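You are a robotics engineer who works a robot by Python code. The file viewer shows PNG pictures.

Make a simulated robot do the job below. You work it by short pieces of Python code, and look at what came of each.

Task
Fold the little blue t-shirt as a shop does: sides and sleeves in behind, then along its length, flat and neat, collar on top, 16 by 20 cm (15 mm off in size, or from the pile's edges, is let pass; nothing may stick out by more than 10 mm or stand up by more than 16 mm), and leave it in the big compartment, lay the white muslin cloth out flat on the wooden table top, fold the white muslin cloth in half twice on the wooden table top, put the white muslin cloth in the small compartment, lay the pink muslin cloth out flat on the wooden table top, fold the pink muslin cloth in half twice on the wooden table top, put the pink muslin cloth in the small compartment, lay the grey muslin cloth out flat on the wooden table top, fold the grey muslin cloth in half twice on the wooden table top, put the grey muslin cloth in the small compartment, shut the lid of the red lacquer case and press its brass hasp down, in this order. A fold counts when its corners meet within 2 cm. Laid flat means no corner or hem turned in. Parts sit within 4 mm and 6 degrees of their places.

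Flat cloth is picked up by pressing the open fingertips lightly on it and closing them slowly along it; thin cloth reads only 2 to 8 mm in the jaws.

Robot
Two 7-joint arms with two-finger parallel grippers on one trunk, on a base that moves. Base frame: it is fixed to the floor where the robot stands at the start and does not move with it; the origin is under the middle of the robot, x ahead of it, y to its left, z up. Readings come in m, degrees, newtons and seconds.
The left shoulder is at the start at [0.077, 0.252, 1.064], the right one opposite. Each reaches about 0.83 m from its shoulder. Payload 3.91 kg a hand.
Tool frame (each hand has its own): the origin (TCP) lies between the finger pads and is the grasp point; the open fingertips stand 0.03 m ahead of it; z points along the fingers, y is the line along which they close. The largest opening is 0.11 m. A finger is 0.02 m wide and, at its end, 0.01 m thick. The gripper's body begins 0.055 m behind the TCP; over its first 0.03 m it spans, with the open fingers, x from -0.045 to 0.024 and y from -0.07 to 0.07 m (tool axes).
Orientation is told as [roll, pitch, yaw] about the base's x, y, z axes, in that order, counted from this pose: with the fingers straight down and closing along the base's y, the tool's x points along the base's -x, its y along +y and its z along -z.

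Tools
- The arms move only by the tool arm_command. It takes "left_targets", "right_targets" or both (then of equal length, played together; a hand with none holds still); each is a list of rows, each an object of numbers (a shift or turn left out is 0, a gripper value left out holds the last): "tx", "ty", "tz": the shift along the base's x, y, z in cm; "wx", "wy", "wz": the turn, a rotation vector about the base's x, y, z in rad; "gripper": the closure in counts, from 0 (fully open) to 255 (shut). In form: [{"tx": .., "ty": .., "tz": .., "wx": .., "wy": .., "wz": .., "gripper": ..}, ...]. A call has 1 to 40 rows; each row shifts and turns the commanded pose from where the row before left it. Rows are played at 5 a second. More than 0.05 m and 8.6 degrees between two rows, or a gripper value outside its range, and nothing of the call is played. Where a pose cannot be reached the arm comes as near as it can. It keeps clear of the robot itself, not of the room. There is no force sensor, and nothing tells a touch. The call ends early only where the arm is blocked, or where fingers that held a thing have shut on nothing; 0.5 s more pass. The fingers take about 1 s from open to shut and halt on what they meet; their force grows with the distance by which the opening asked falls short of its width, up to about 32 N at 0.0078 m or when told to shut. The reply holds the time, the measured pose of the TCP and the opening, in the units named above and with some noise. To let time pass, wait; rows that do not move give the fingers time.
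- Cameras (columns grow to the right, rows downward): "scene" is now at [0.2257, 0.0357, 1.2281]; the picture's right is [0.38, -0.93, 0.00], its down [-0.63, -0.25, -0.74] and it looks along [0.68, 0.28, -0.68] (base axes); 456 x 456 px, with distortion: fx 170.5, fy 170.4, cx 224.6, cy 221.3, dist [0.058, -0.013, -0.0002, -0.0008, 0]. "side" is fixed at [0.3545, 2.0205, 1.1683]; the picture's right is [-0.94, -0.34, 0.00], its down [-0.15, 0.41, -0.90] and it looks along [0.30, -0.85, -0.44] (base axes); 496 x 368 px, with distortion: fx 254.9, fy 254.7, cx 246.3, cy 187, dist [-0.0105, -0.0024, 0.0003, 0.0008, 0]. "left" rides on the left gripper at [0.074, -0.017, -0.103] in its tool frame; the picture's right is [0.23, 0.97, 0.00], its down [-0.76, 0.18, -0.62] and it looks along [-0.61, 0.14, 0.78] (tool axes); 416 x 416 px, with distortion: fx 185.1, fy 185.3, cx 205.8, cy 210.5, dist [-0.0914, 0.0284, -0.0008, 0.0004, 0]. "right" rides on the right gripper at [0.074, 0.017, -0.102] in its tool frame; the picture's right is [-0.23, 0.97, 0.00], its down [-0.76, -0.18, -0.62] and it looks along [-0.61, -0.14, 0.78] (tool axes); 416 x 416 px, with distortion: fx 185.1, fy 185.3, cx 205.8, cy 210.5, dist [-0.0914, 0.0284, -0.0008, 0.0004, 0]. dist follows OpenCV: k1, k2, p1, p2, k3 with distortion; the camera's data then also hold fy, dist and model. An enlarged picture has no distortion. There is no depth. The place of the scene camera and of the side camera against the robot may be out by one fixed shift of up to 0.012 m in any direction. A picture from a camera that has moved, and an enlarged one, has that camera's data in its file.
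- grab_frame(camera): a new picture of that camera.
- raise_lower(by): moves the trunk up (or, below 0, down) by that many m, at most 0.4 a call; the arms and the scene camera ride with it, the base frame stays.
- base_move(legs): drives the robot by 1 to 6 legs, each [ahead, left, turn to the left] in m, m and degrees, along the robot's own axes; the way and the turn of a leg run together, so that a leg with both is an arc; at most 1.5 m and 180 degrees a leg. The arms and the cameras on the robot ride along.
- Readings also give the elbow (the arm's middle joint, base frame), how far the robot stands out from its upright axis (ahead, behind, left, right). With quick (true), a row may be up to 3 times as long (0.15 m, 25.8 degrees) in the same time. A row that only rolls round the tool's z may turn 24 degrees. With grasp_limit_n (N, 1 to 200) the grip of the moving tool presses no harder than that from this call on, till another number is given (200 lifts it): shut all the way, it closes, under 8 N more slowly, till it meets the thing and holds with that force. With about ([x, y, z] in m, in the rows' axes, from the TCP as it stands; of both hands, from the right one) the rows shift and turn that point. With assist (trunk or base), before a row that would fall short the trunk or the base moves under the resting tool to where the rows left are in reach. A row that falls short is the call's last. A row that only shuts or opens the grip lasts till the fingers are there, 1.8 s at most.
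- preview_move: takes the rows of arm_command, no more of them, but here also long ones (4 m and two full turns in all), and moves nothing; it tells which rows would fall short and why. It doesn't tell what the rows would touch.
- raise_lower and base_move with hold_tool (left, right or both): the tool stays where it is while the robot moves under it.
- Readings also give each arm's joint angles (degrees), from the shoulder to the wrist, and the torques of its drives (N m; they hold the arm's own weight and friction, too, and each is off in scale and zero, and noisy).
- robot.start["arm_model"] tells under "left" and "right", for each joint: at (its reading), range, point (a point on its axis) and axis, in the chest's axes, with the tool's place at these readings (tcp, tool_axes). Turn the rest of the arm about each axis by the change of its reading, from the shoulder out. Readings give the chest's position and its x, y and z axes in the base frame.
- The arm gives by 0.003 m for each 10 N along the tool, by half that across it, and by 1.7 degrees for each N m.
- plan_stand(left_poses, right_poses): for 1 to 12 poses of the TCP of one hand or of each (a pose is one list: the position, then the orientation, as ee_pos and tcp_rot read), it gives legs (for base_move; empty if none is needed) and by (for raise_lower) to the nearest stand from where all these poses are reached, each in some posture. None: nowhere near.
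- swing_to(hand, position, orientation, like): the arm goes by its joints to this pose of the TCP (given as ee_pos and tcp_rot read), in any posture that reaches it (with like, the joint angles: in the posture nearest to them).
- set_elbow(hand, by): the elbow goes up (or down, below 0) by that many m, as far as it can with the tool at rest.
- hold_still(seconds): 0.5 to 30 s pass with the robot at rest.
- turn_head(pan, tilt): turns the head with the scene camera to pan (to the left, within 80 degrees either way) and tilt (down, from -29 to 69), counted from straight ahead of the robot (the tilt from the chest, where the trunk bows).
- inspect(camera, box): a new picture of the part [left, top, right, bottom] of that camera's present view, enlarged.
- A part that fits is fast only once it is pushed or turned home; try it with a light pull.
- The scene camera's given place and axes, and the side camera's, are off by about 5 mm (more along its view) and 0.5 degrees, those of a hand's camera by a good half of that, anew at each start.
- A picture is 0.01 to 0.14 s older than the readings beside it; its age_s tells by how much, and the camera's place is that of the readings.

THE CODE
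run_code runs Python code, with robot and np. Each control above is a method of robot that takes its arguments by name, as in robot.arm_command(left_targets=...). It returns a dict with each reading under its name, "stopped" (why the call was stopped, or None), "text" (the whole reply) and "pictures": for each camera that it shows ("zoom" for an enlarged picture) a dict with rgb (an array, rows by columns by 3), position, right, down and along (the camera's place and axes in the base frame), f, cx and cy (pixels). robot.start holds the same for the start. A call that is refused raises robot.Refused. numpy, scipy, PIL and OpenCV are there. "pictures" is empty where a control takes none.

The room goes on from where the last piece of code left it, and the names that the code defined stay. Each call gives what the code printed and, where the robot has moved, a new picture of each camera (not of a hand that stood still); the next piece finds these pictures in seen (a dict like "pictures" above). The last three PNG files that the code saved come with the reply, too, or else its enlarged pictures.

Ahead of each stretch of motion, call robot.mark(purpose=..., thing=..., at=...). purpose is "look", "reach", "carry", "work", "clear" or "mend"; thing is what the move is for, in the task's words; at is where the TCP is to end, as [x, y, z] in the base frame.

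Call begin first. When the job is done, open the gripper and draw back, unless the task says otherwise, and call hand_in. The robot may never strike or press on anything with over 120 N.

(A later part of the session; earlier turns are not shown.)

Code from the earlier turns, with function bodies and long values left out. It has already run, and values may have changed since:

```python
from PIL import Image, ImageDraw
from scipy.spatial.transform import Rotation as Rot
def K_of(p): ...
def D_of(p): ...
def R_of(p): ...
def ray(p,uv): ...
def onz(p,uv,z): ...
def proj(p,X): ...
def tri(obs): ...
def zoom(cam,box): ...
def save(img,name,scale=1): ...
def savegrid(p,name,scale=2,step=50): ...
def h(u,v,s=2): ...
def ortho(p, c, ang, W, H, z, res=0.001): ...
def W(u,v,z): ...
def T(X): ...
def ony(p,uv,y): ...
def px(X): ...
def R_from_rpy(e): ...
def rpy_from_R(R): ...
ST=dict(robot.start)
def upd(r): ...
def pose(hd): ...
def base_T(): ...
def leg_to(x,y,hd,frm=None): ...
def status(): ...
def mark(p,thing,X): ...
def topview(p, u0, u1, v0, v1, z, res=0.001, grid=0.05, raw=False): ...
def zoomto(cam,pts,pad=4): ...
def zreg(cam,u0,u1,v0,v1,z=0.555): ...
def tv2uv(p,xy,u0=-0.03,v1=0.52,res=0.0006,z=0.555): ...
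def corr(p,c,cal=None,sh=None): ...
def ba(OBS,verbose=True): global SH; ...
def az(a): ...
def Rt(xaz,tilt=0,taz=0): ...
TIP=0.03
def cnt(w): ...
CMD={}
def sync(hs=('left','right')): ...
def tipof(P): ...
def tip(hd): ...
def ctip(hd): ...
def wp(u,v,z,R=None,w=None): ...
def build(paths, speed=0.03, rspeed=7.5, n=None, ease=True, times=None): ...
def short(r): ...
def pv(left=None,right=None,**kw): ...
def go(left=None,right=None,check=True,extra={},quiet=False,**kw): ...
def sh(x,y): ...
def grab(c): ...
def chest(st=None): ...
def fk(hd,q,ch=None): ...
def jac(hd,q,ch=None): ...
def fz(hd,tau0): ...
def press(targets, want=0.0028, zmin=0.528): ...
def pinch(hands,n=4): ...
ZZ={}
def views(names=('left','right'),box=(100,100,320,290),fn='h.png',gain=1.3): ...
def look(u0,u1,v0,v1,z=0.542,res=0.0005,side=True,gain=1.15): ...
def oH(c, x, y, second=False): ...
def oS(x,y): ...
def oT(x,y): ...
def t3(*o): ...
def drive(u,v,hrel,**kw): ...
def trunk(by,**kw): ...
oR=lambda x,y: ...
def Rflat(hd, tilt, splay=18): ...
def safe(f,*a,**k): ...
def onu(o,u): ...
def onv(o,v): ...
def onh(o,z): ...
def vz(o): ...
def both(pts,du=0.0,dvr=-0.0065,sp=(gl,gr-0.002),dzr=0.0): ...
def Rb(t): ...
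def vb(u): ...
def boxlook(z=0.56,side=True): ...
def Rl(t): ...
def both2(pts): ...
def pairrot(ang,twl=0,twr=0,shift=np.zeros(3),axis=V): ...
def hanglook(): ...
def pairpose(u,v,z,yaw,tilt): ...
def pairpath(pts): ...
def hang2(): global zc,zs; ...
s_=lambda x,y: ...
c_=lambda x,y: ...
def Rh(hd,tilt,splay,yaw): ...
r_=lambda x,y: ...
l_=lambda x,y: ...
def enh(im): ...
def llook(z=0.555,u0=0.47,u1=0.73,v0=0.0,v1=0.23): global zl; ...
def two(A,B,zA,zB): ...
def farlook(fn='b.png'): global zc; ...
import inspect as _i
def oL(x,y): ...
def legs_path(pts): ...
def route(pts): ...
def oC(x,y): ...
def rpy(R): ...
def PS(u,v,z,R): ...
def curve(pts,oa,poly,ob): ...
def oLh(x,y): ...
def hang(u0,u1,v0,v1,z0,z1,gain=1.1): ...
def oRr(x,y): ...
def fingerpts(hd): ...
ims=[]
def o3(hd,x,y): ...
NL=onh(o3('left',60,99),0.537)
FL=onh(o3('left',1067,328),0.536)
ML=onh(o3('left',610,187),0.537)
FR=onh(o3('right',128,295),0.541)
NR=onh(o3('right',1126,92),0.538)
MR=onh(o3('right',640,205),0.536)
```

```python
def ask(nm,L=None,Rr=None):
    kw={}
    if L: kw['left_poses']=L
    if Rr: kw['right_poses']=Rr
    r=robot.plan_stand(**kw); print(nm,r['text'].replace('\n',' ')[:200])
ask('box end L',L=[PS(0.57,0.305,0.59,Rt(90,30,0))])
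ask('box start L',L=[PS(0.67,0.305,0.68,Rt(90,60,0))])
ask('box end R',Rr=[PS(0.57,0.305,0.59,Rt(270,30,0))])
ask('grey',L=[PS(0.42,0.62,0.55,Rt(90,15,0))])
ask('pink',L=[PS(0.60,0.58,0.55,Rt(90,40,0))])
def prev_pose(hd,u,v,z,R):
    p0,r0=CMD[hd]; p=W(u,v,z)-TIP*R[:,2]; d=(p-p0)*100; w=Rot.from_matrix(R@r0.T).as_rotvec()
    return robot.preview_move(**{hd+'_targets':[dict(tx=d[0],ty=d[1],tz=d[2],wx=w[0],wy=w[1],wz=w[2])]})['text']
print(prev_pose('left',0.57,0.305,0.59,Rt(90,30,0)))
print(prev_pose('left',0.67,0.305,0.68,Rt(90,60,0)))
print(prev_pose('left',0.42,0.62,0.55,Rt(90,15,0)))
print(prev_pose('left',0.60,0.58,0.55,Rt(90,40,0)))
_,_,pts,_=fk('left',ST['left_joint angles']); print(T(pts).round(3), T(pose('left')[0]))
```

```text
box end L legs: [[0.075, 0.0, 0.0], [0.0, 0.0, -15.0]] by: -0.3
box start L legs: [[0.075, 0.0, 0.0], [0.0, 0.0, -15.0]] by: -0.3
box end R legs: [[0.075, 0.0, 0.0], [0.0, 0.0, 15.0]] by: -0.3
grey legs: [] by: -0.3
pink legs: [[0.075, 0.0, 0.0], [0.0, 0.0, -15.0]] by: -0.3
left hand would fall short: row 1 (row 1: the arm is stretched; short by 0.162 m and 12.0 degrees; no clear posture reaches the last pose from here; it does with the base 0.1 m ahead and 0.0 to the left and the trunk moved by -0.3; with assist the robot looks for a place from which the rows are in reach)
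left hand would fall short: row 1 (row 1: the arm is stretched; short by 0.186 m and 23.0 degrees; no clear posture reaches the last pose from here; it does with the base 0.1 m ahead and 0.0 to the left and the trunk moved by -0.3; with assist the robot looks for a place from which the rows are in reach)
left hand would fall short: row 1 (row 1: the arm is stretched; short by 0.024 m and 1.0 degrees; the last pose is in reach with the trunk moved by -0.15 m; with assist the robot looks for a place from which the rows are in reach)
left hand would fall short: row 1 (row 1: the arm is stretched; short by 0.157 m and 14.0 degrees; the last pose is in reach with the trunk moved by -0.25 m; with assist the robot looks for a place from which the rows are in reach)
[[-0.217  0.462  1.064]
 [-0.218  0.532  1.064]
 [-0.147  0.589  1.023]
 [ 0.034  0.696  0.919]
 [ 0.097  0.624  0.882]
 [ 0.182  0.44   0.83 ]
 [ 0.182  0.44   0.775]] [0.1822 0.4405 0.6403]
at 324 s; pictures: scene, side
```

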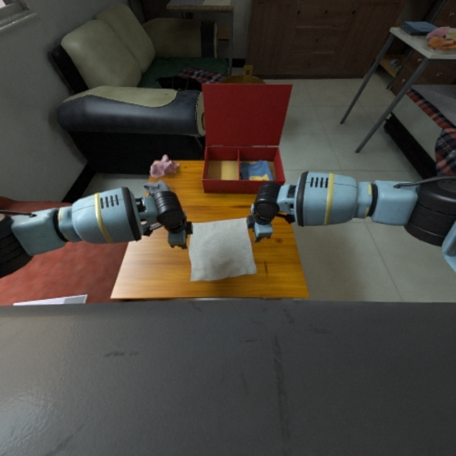

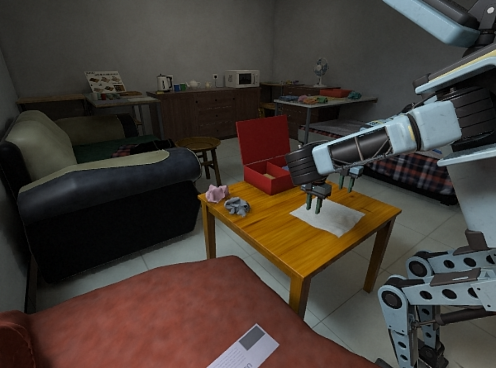

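```python
upd(robot.hold_still(seconds=0.8))
mark('reach','white muslin cloth',W(0.1846,0.423,0.568))
go(left=[wp(0.1843,0.425,0.565,Rt(95.5)),wp(0.1846,0.423,0.548),wp(0.1846,0.423,0.5378)],right=[wp(0.206,0.188,0.562,Rt(275.5)),wp(0.206,0.190,0.545),wp(0.206,0.190,0.534)],times=[2,1.3,1.5])
```

```text
left tip [0.1851 0.4238 0.5405] err mm [0.4982 0.8142 2.7   ] w 0.0328 rot err 0.32 rows 7
right tip [0.2068 0.1899 0.5355] err mm [ 0.8316 -0.0506  1.5002] w 0.0333 rot err 0.25 rows 7
at 327 s; pictures: scene, right, left, side
```

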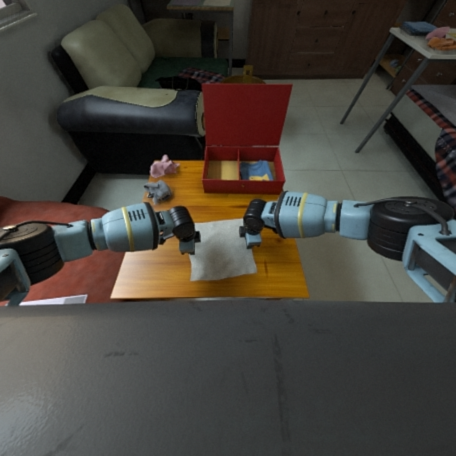

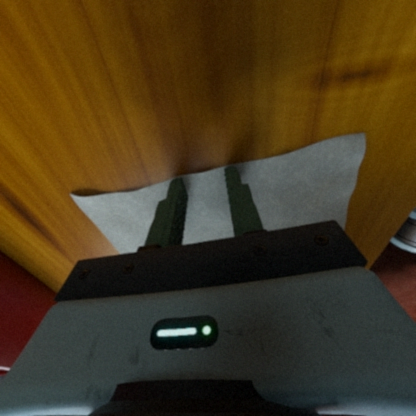

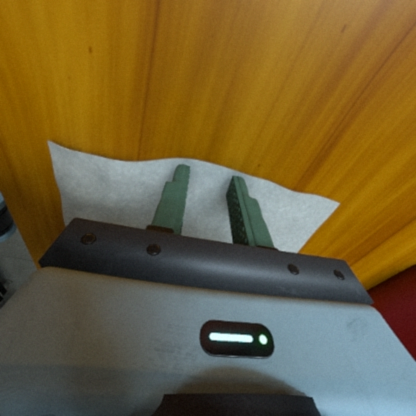

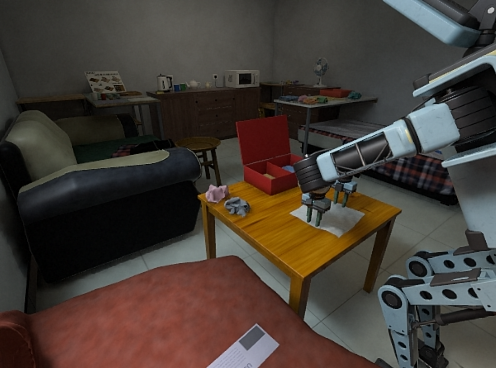

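```python
go(left=[wp(0.1846,0.423,0.5385,None,0.0)],right=[wp(0.206,0.190,0.534,None,0.0)],n=5,ease=False)
mark('work','white muslin cloth',W(0.29,0.42,0.70))
go(left=[wp(0.187,0.4235,0.60),wp(0.215,0.424,0.655,Rt(93)),wp(0.295,0.424,0.672,Rt(90))],right=[wp(0.207,0.189,0.595),wp(0.226,0.1885,0.65,Rt(273)),wp(0.295,0.188,0.667,Rt(270))],speed=0.025)
hang(0.24,0.34,0.16,0.46,0.535,0.69,gain=1.15)
views(box=(120,80,300,260),gain=1.3)
```

```text
left tip [0.185  0.4226 0.5407] err mm [ 0.4136 -0.4407  2.2005] w 0.0021 rot err 0.33 rows 5
right tip [0.2061 0.191  0.5356] err mm [0.1013 0.9801 1.6008] w 0.0021 rot err 0.44 rows 5
left tip [0.2947 0.4242 0.6727] err mm [-0.2571  0.171   0.7002] w 0.0021 rot err 0.22 rows 10
right tip [0.2946 0.1885 0.6674] err mm [-0.3666  0.4912  0.4004] w 0.0021 rot err 0.41 rows 10
at 333 s; pictures: scene, right, left, side, b.png, a.png, h.png
```

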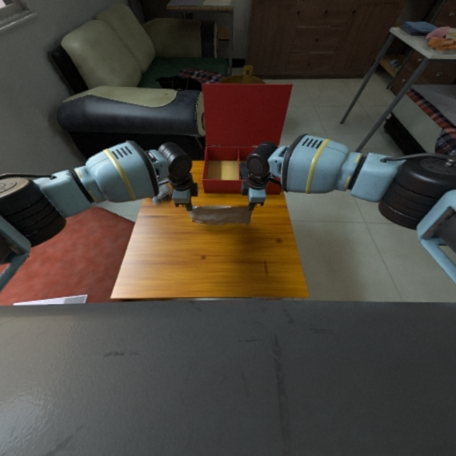

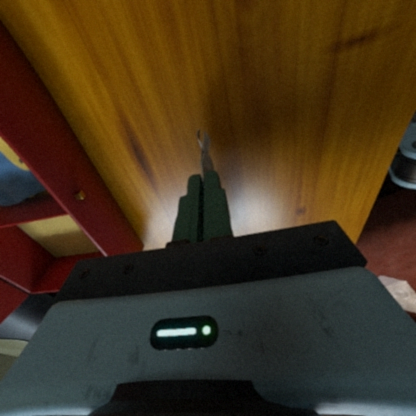

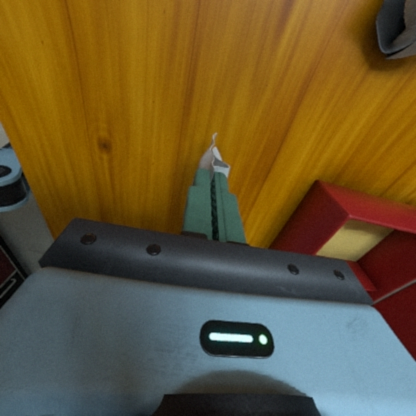

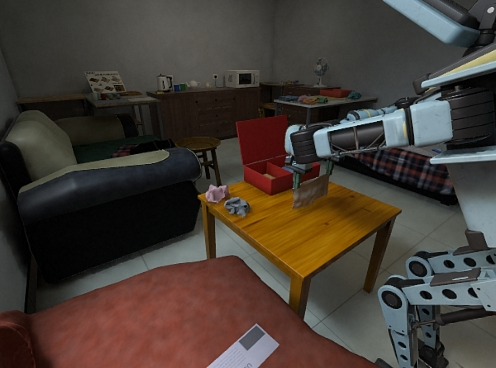

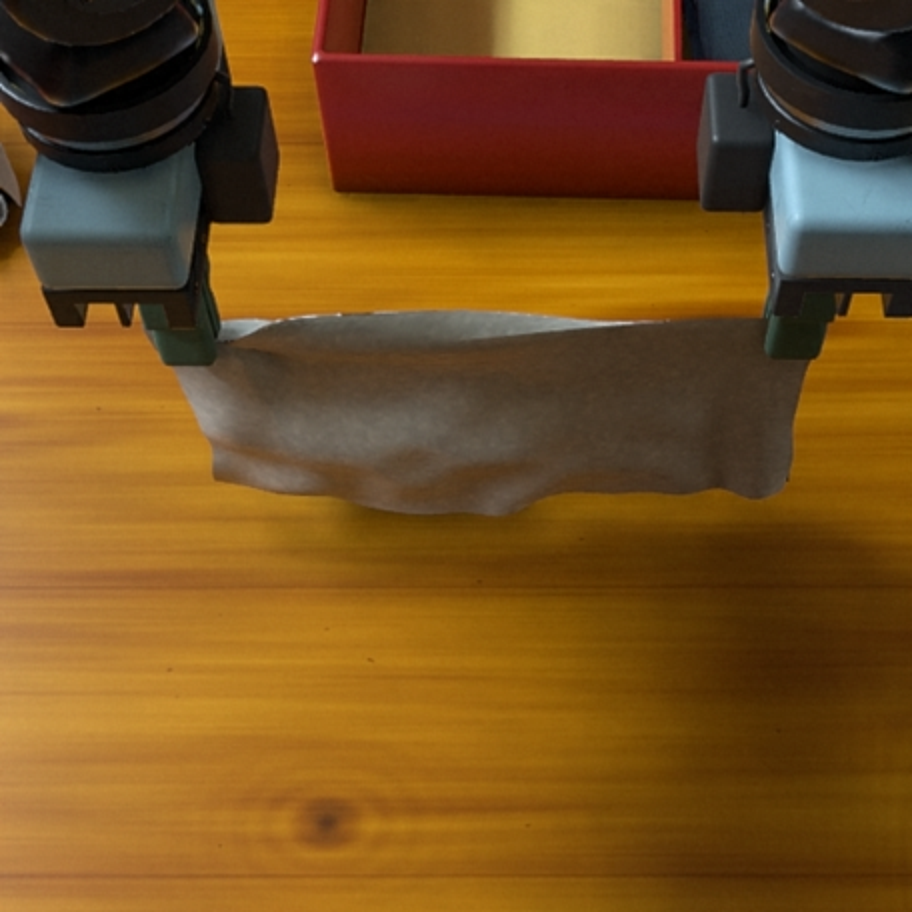

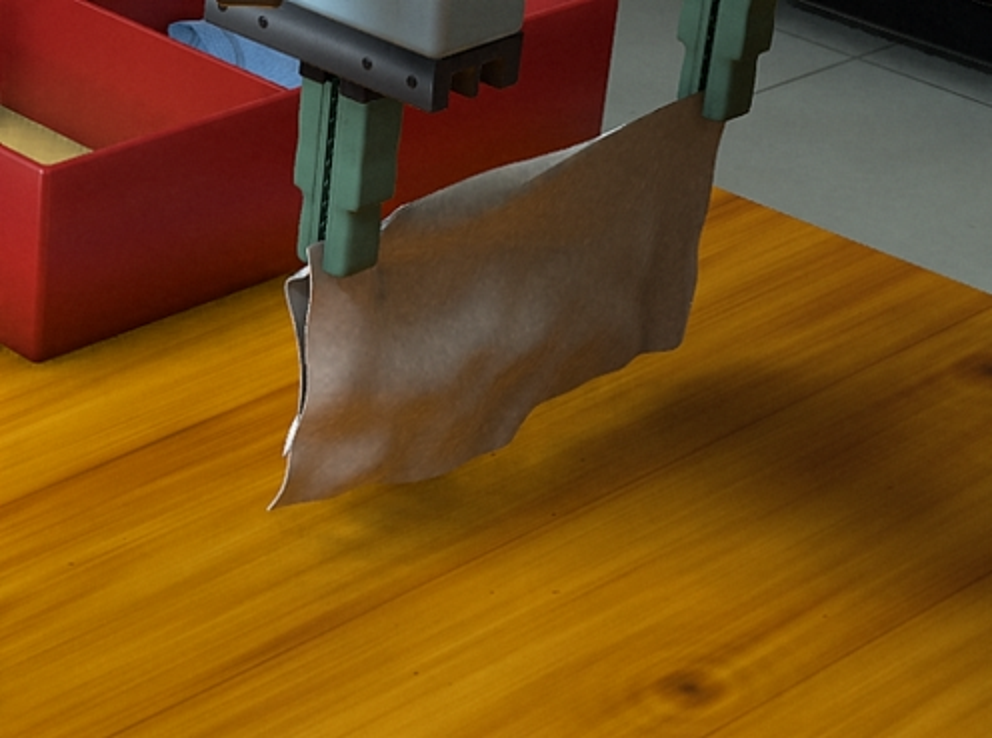

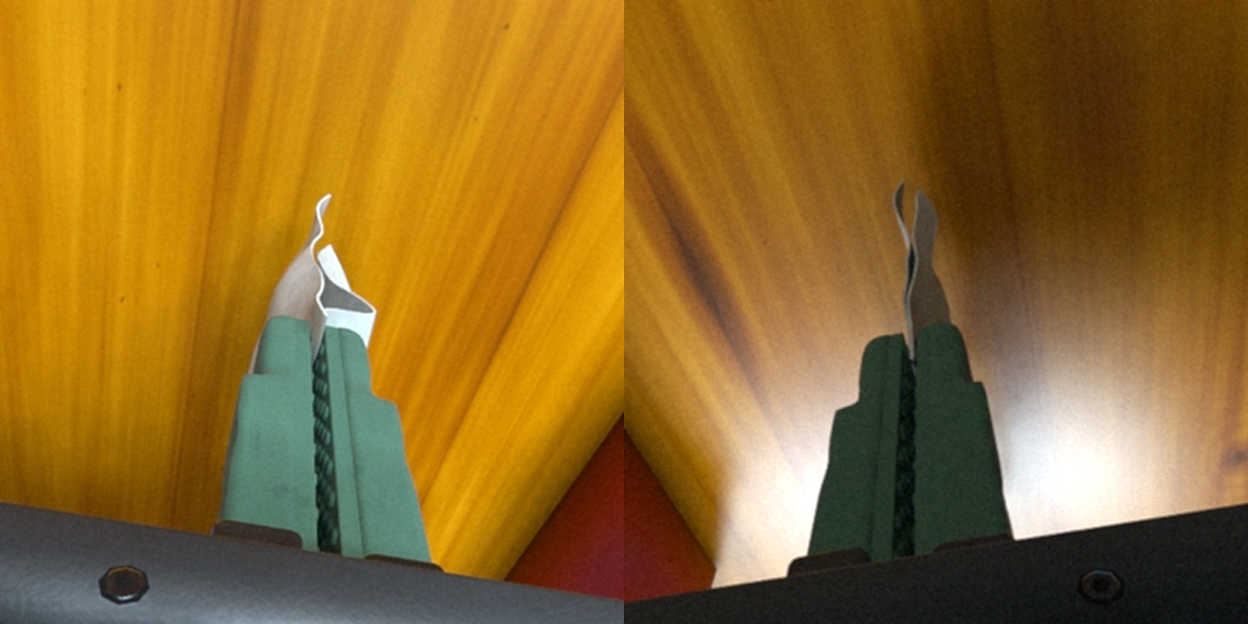

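```python
print('near L',t3(oH('left',330,195),oS(268,511)),'far L',t3(oH('left',331,246),oS(287,457)))
print('kink',t3(oH('left',375,311),oS(287,279)),'top',t3(oH('left',326,309),oS(308,247)))
print('near R',t3(oH('right',918,192,True),oC(772,497)),'far R',t3(oH('right',903,181,True),oC(790,480)))
```

```text
near L (array([0.3009, 0.4375, 0.562 ]), array([1.9, 1.9])) far L (array([0.3041, 0.4254, 0.5807]), array([2.1, 2.1]))
kink (array([0.3067, 0.4361, 0.6601]), array([1.1, 1.1])) top (array([0.2914, 0.4433, 0.6814]), array([0.9, 0.9]))
near R (array([0.2929, 0.1829, 0.5491]), array([2.3, 2.3])) far R (array([0.297 , 0.1756, 0.557 ]), array([2.3, 2.3]))
at 333 s; pictures: none, as the robot has not moved
```

```python
mark('work','white muslin cloth',W(0.13,0.424,0.575))
P=[(0.262,0.647,5),(0.222,0.617,14),(0.178,0.578,27),(0.150,0.5485,38)]
go(left=[wp(u,0.424,z+0.003,Rt(90,t,0)) for u,z,t in P],right=[wp(u,0.188,z-0.002,Rt(270,t,0)) for u,z,t in P],speed=0.022)
hang(0.10,0.30,0.16,0.46,0.535,0.57,gain=1.1)
views(box=(110,90,330,310),gain=1.2)
```

```text
left tip [0.1509 0.4235 0.5515] err mm [ 0.9233 -0.4892 -0.0041] w 0.0021 rot err 0.46 rows 11
right tip [0.1499 0.1895 0.5463] err mm [-0.105   1.4681 -0.2041] w 0.0021 rot err 0.49 rows 11
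at 335 s; pictures: scene, right, left, side, b.png, a.png, h.png
```

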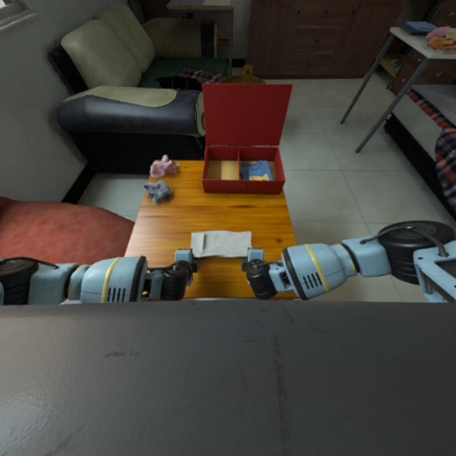

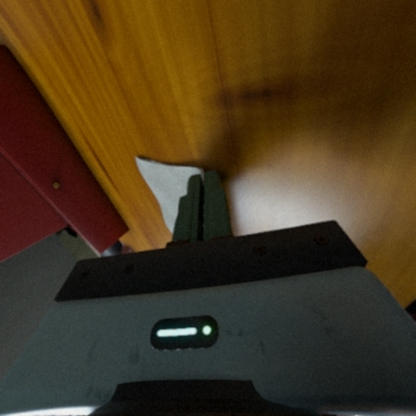

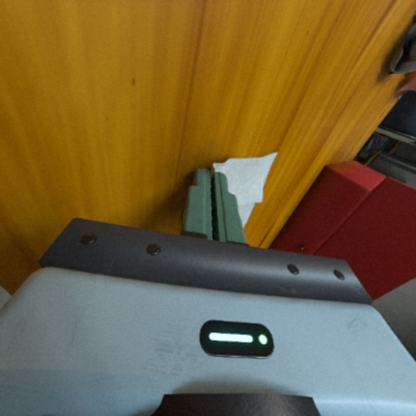

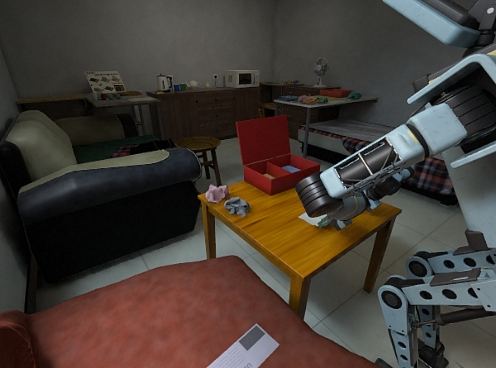

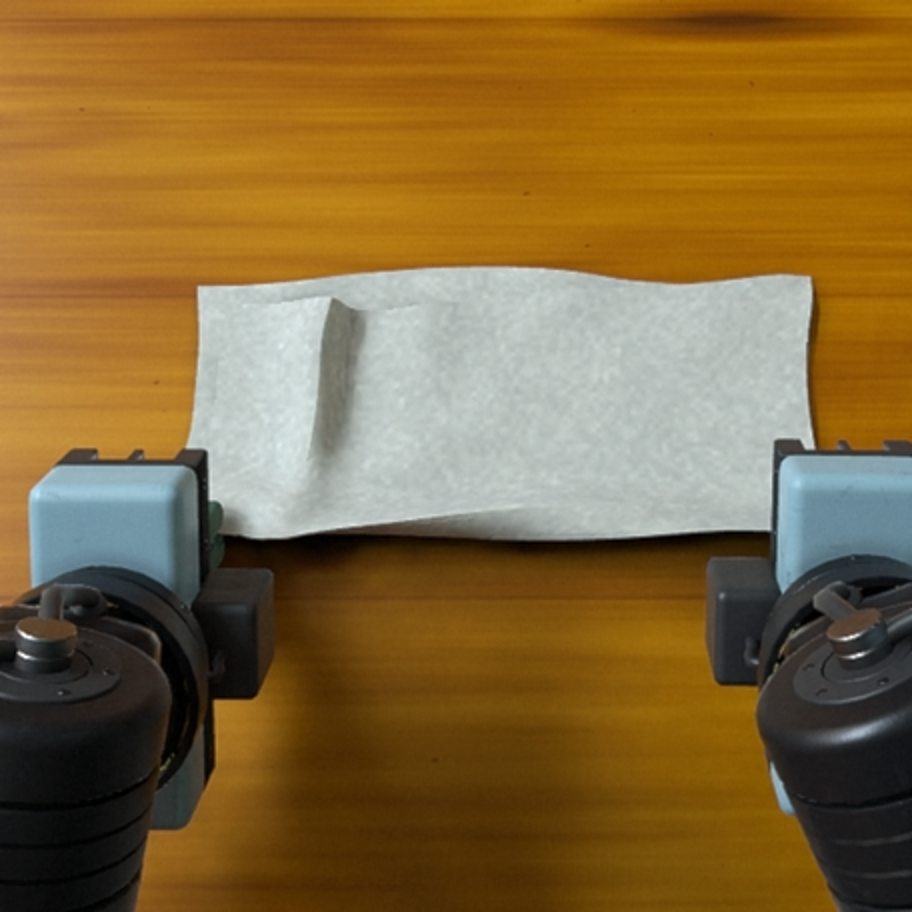

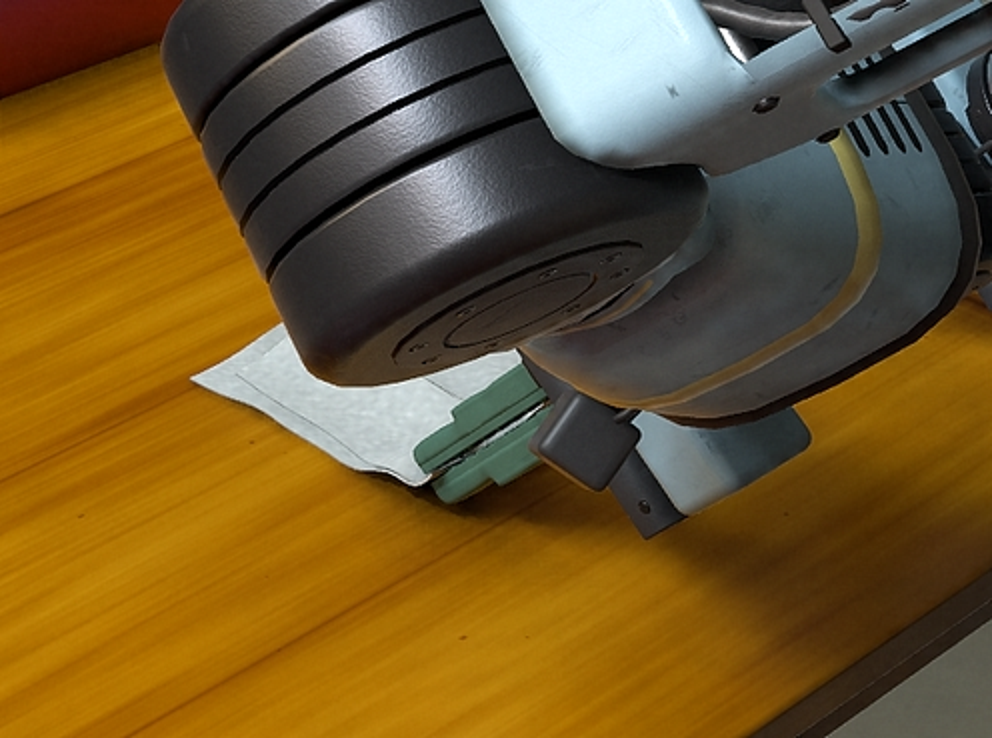

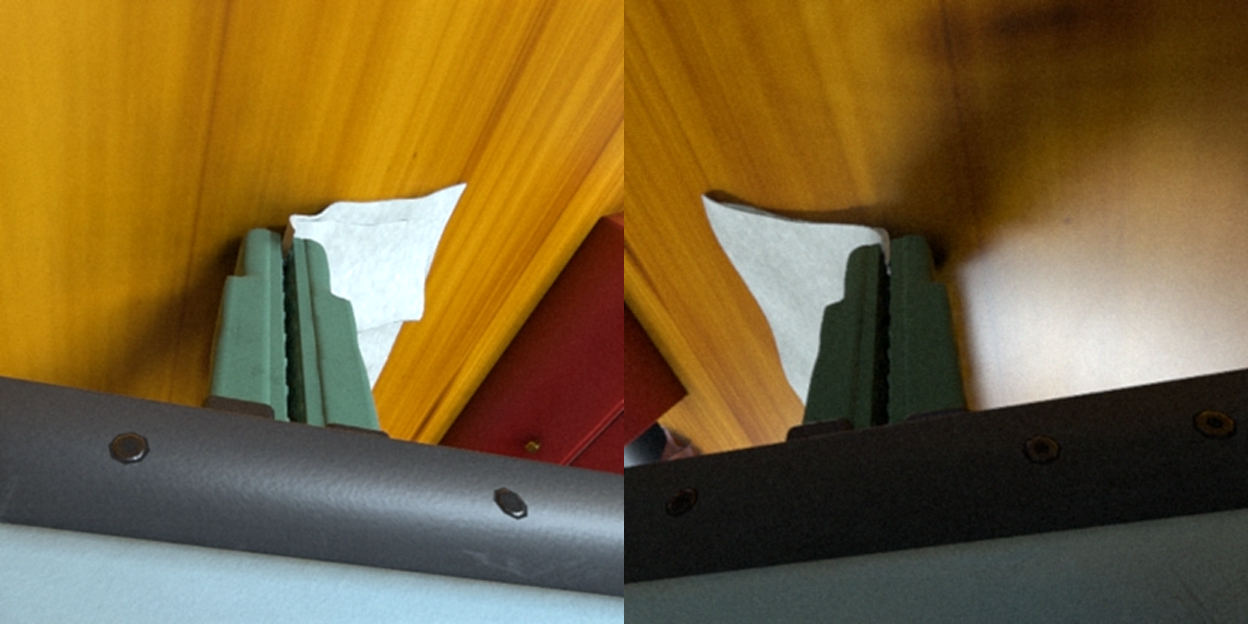

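```python
mark('clear','white muslin cloth',W(0.21,0.39,0.63))
go(left=[wp(0.155,0.424,0.5565,None,0.018),wp(0.125,0.424,0.558),wp(0.135,0.425,0.595,Rt(90,22,0)),wp(0.20,0.425,0.615,Rt(90,0,0),0.03)],
   right=[wp(0.155,0.189,0.5515,None,0.018),wp(0.125,0.189,0.553),wp(0.135,0.185,0.59,Rt(270,22,0)),wp(0.17,0.17,0.615,Rt(270,0,0),0.03)],times=[1.5,2,2,3])
look(0.09,0.31,0.14,0.47,0.537,0.0004,gain=1.05)
views(box=(110,90,330,310),gain=1.1)
```

```text
left tip [0.2    0.4253 0.6149] err mm [-0.0324  0.3093 -0.1   ] w 0.0312 rot err 0.14 rows 10
right tip [0.1701 0.1696 0.6145] err mm [ 0.0902 -0.403  -0.5   ] w 0.0309 rot err 0.22 rows 10
at 338 s; pictures: scene, right, left, side, b.png, a.png, h.png
```

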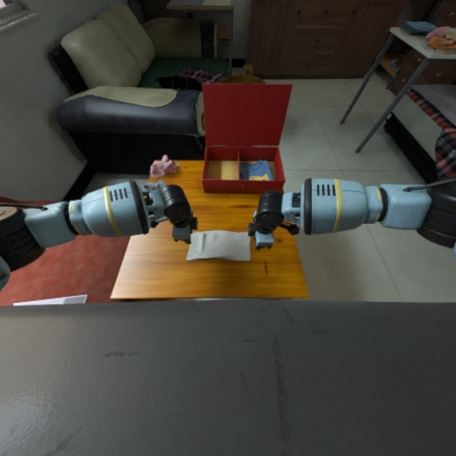

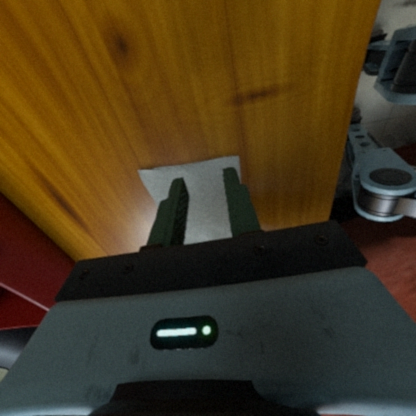

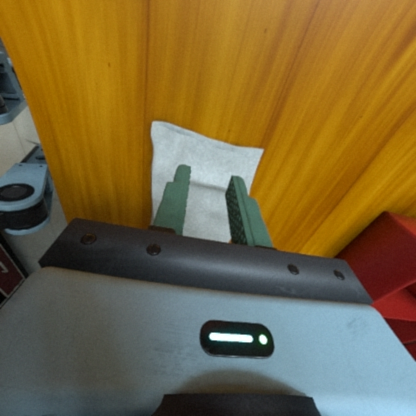

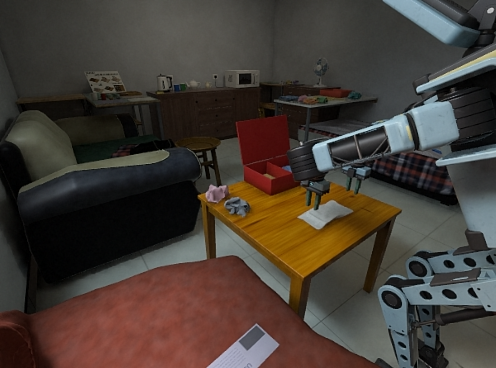

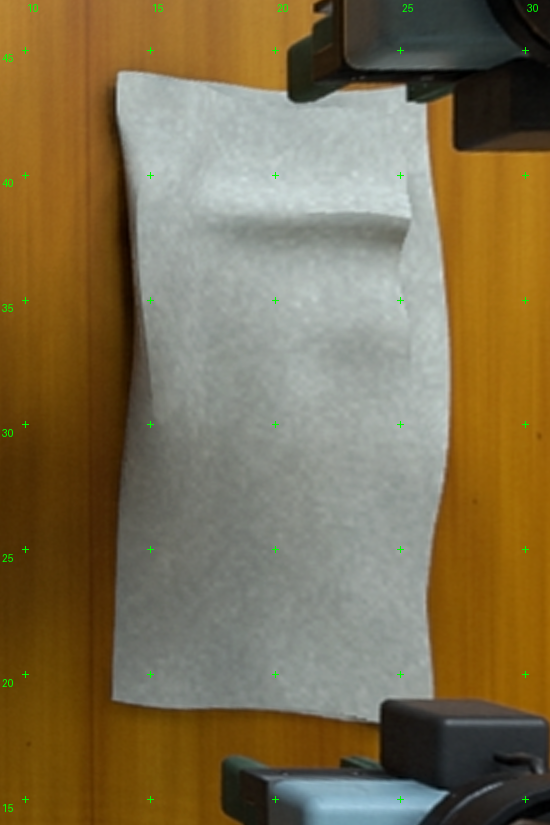

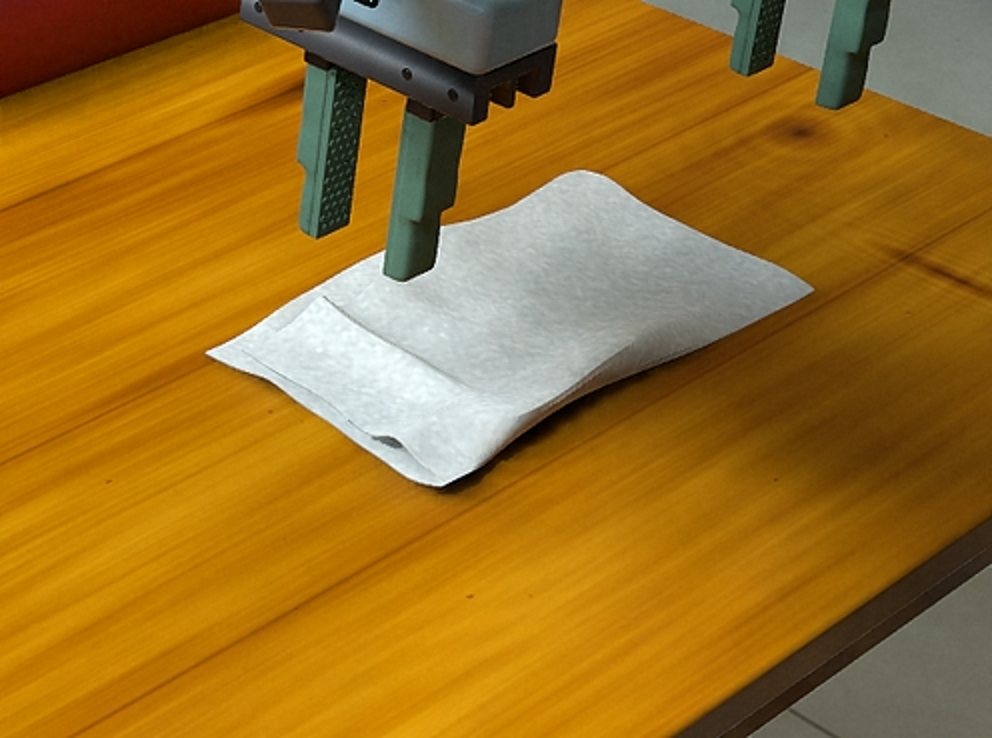

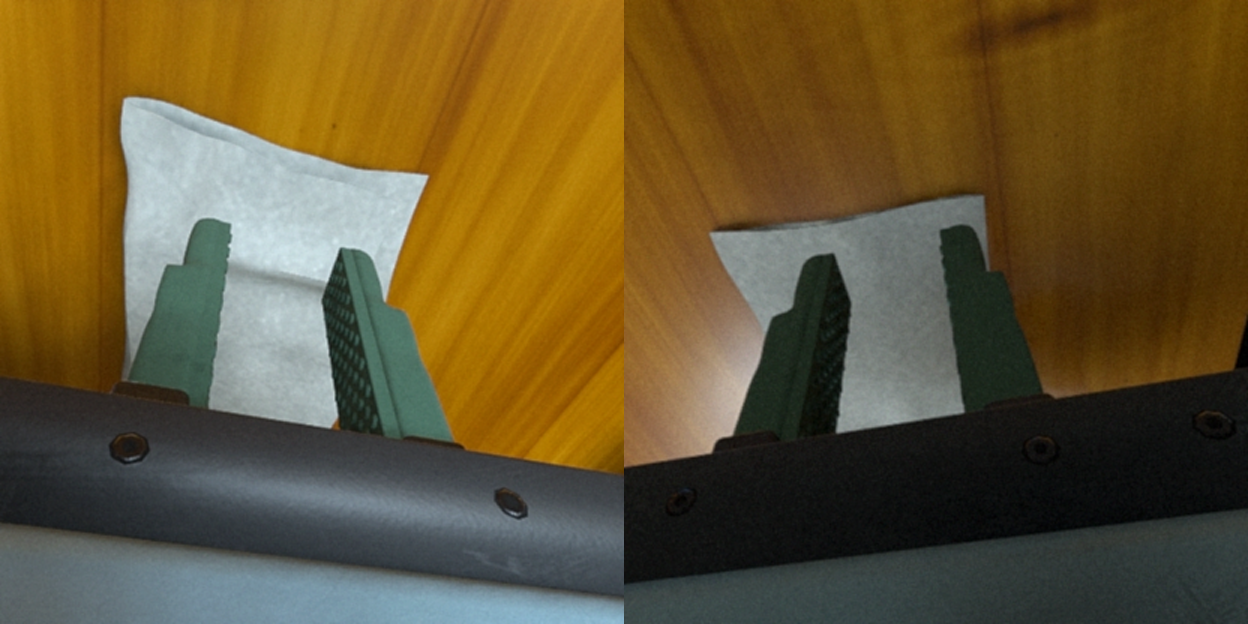

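```python
print('BL',onh(oH('left',428,175),0.537),'TL',onh(oH('left',395,191),0.539),t3(oH('left',395,191),oS(243,350)))
print('crest end',t3(oT(410,218),oS(323,296)))
curve([(350,213),(300,213),(250,214)],oT,[(323,296),(350,320),(400,345),(450,372),(480,392)],oS)
print('fold bulge',t3(oT(150,390),oS(637,336)),t3(oT(137,200),oS(520,412)))
zl=corr(zoom('left',[215,125,285,195]),'left'); save(np.clip((zl['rgb']-90.)*1.9,0,255),'h.png',1.5)
```

```text
BL [0.2607 0.4406 0.537 ] TL [0.249  0.4314 0.539 ] (array([0.2462, 0.4326, 0.5445]), array([1.1, 1.1]))
crest end (array([0.2472, 0.3809, 0.5505]), array([0.2, 0.2]))
(350, 213) [361. 325.] [0.2248 0.3832 0.548 ] [0.2 0.2]
(300, 213) [399. 345.] [0.2049 0.3831 0.5487] [0.1 0.1]
(250, 214) [438. 365.] [0.1854 0.3827 0.5484] [0.2 0.2]
fold bulge (array([0.1422, 0.313 , 0.5578]), array([0.2, 0.2])) (array([0.1407, 0.3881, 0.5513]), array([1., 1.]))
at 338 s; pictures: h.png
```

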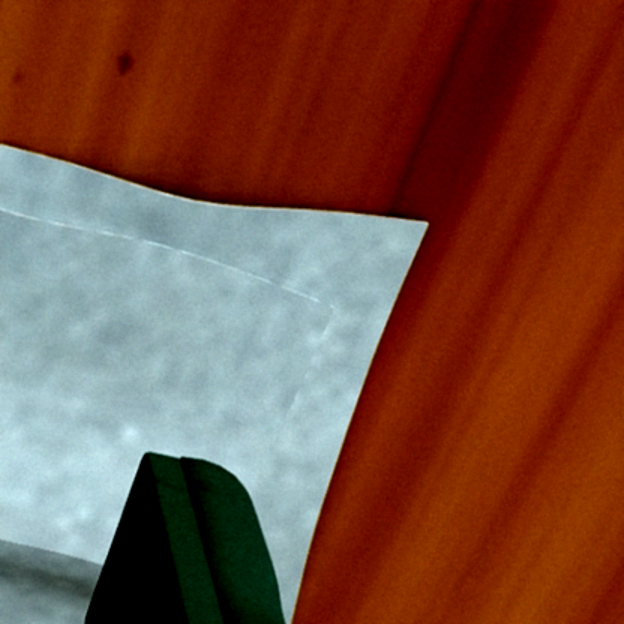

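```python
mark('work','white muslin cloth',W(0.231,0.388,0.573))
go(left=[wp(0.218,0.380,0.575,None,0.025),wp(0.221,0.377,0.556),wp(0.227,0.383,0.5475),wp(0.231,0.388,0.5435)],times=[2,1.5,1.7,1.5])
go(left=[wp(0.231,0.389,0.565),wp(0.225,0.41,0.61)],times=[1.5,2])
zl=corr(zoom('left',[150,100,290,240]),'left'); ZZ['left']=zl
save(np.clip((topview(zl,0.13,0.29,0.34,0.46,0.538,0.0002,grid=0.01)-70.)*1.6,0,255),'h.png')
look(0.09,0.31,0.14,0.47,0.537,0.0004,gain=1.05)
```

```text
left tip [0.2307 0.3886 0.5431] err mm [-0.29    0.5805 -0.4   ] w 0.0247 rot err 0.22 rows 9
left tip [0.2243 0.4106 0.6101] err mm [-0.6531  0.6055  0.1001] w 0.0247 rot err 0.25 rows 5
at 342 s; pictures: scene, left, side, h.png, b.png, a.png
```

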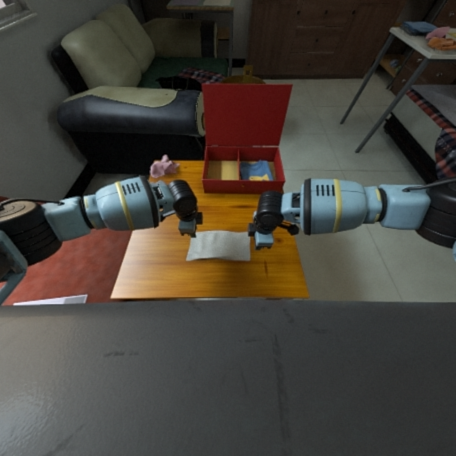

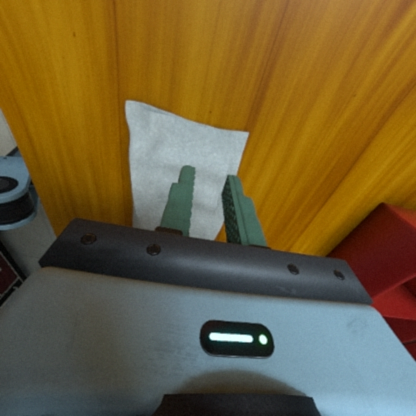

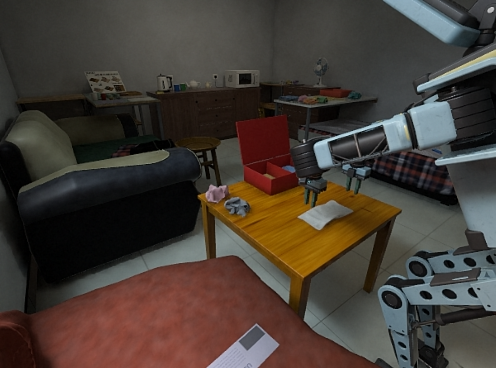

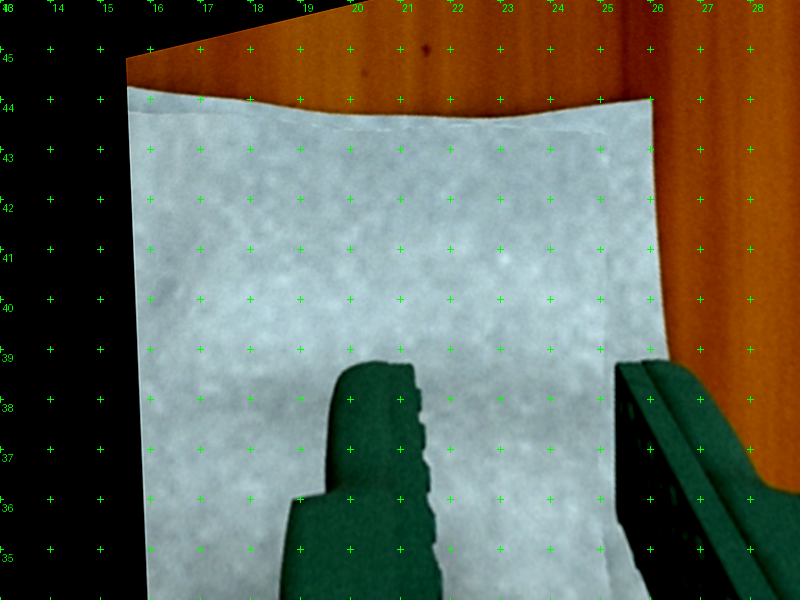

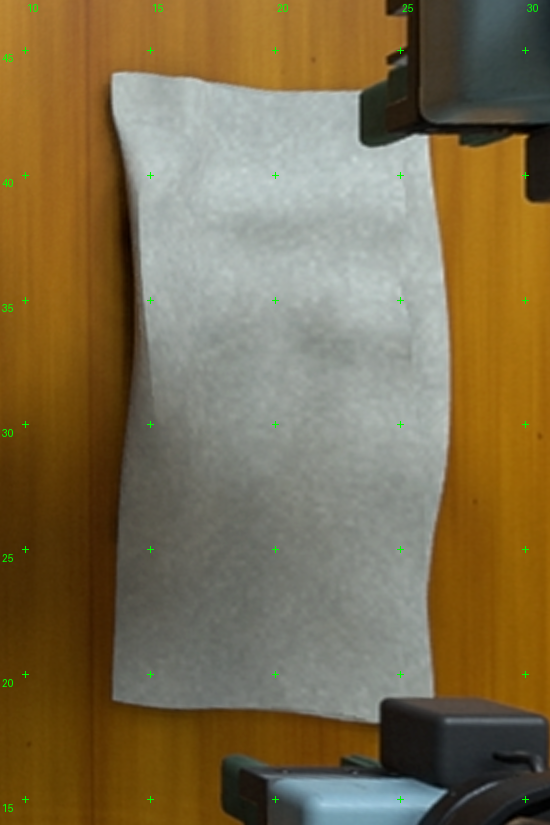

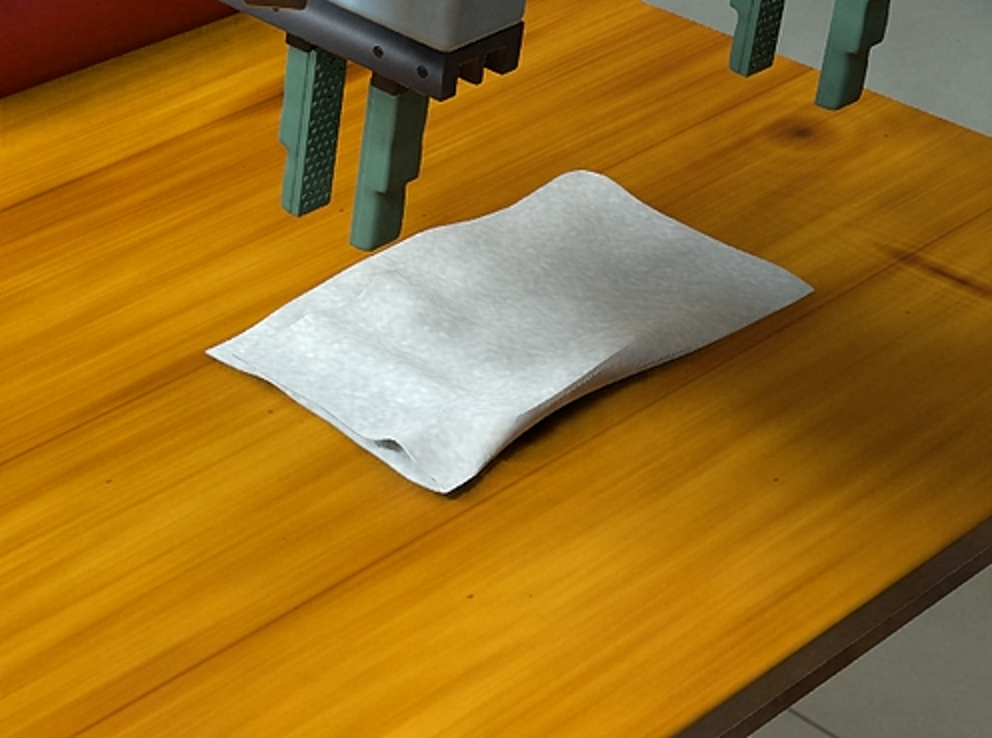

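```python
RL=Rt(-3,9,177); RR=Rt(177,11,-3)
Lw=[wp(0.25,0.35,0.605,Rt(45,5,177),0.036),wp(0.245,0.311,0.59,RL,0.038)]
Rw=[wp(0.15,0.25,0.605,Rt(225,6,-3),0.036),wp(0.155,0.314,0.59,RR,0.038)]
pv(left=Lw,right=Rw)
mark('reach','white muslin cloth',W(0.245,0.311,0.62))
go(left=Lw,right=Rw)
status()
def handtop(hd,u0,u1,v0,v1,z,res=0.0004,box=(40,40,376,300),gain=1.15):
    p=corr(zoom(hd,box),hd); ZZ[hd]=p
    return np.clip(topview(p,u0,u1,v0,v1,z,res)*gain,0,255)
save(np.hstack([handtop('right',0.11,0.30,0.15,0.47,0.537),handtop('left',0.11,0.30,0.15,0.47,0.537)]),'h.png')
```

```text
preview 14 rows: every row is in reach
left tip [0.2454 0.3113 0.5894] err mm [ 0.4388  0.2734 -0.6055] w 0.0377 rot err 0.36 rows 14
right tip [0.1549 0.3132 0.5892] err mm [-0.0989 -0.7787 -0.8387] w 0.0369 rot err 0.16 rows 14
t 344.8 stopped None base [ -0.2929   0.2805 -89.3   ] chest [-0.2325  0.2795  1.0745] travel [-0.327, 0.188]
left [0.2503 0.3111 0.619 ] w 0.0377 q [96.5, 2.5, -93.9, 51.2, 79.7, -76.5, -133.0] elbow [0.0819 0.5191 0.9179]
right [0.1491 0.3136 0.6186] w 0.0369 q [86.9, 7.1, -93.7, 87.0, 43.8, -80.9, 89.0] elbow [0.0583 0.0192 0.87  ]
at 345 s; pictures: scene, right, left, side, h.png
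```

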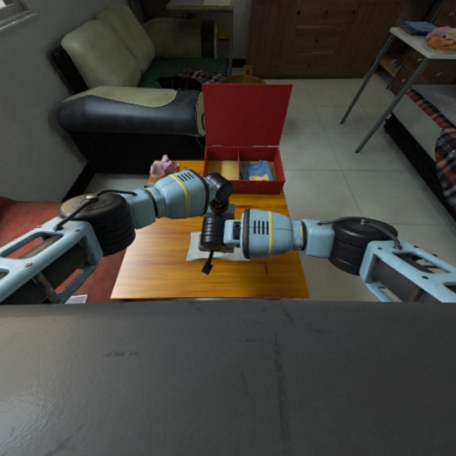

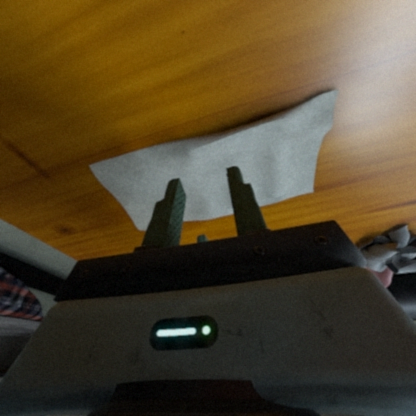

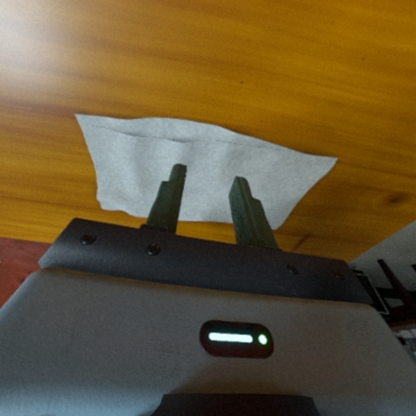

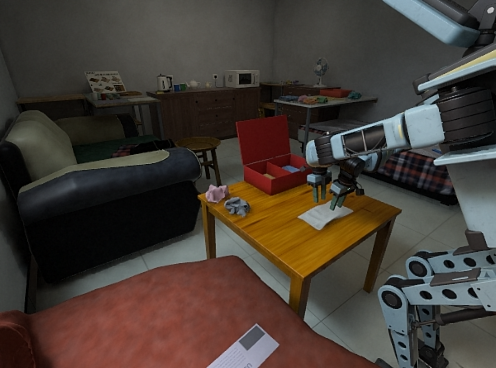

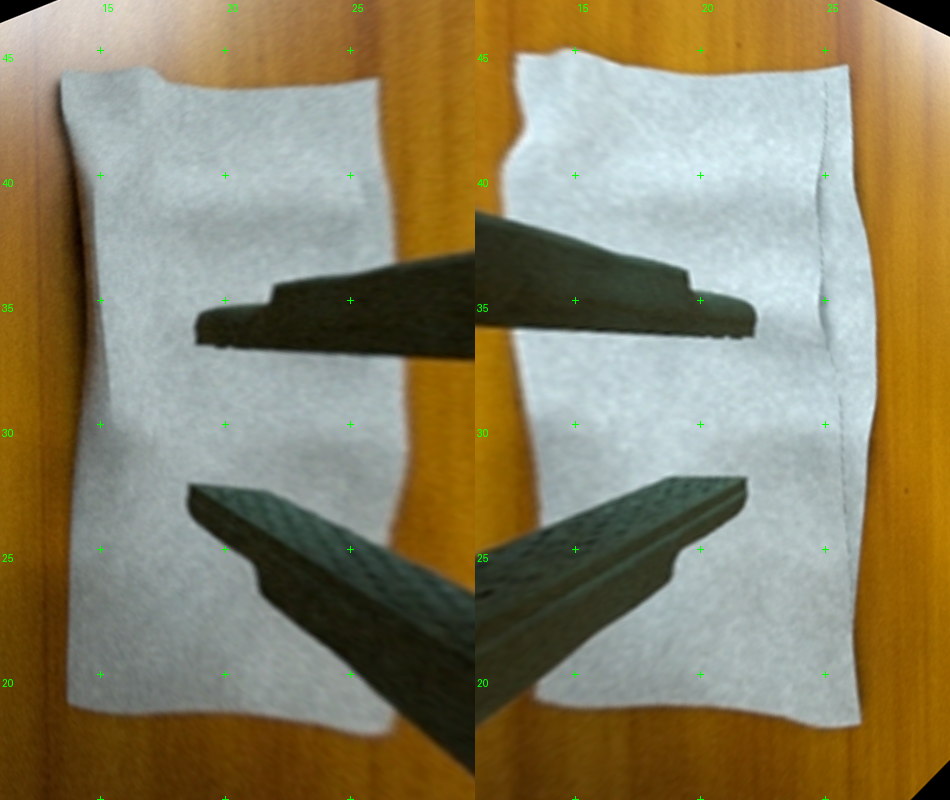

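```python
mark('reach','white muslin cloth',W(0.240,0.3088,0.571))
go(left=[wp(0.2405,0.3088,0.556),wp(0.240,0.3088,0.5405)],right=[wp(0.154,0.3133,0.553),wp(0.154,0.3133,0.536)],times=[2,2])
go(left=[wp(0.240,0.3088,0.5405,None,0.0)],right=[wp(0.154,0.3133,0.536,None,0.0)],n=5,ease=False)
mark('work','white muslin cloth',W(0.24,0.309,0.70))
go(left=[wp(0.240,0.3088,0.58)],right=[wp(0.154,0.3133,0.575)],n=3)
views(box=(90,70,330,310),gain=1.2)
zs=zreg('side',0.12,0.28,0.18,0.45,0.56); ZZ['side']=corr(zs,'side'); save(np.clip(zs['rgb']*1.4,0,255),'a.png',2)
```

```text
left tip [0.2402 0.3091 0.5429] err mm [0.2401 0.3308 2.386 ] w 0.0377 rot err 0.25 rows 6
right tip [0.1544 0.3131 0.5391] err mm [ 0.4253 -0.1527  3.0714] w 0.0369 rot err 0.44 rows 6
left tip [0.2403 0.3087 0.543 ] err mm [ 0.3109 -0.0963  2.4693] w 0.0029 rot err 0.2 rows 5
right tip [0.1542 0.3137 0.5391] err mm [0.2455 0.4485 3.0715] w 0.0018 rot err 0.31 rows 5
left tip [0.2404 0.3096 0.5801] err mm [0.4372 0.8088 0.0693] w 0.0026 rot err 0.1 rows 3
right tip [0.1543 0.3127 0.5753] err mm [ 0.3408 -0.5847  0.2613] w 0.0018 rot err 0.14 rows 3
at 350 s; pictures: scene, right, left, side, h.png, a.png
```

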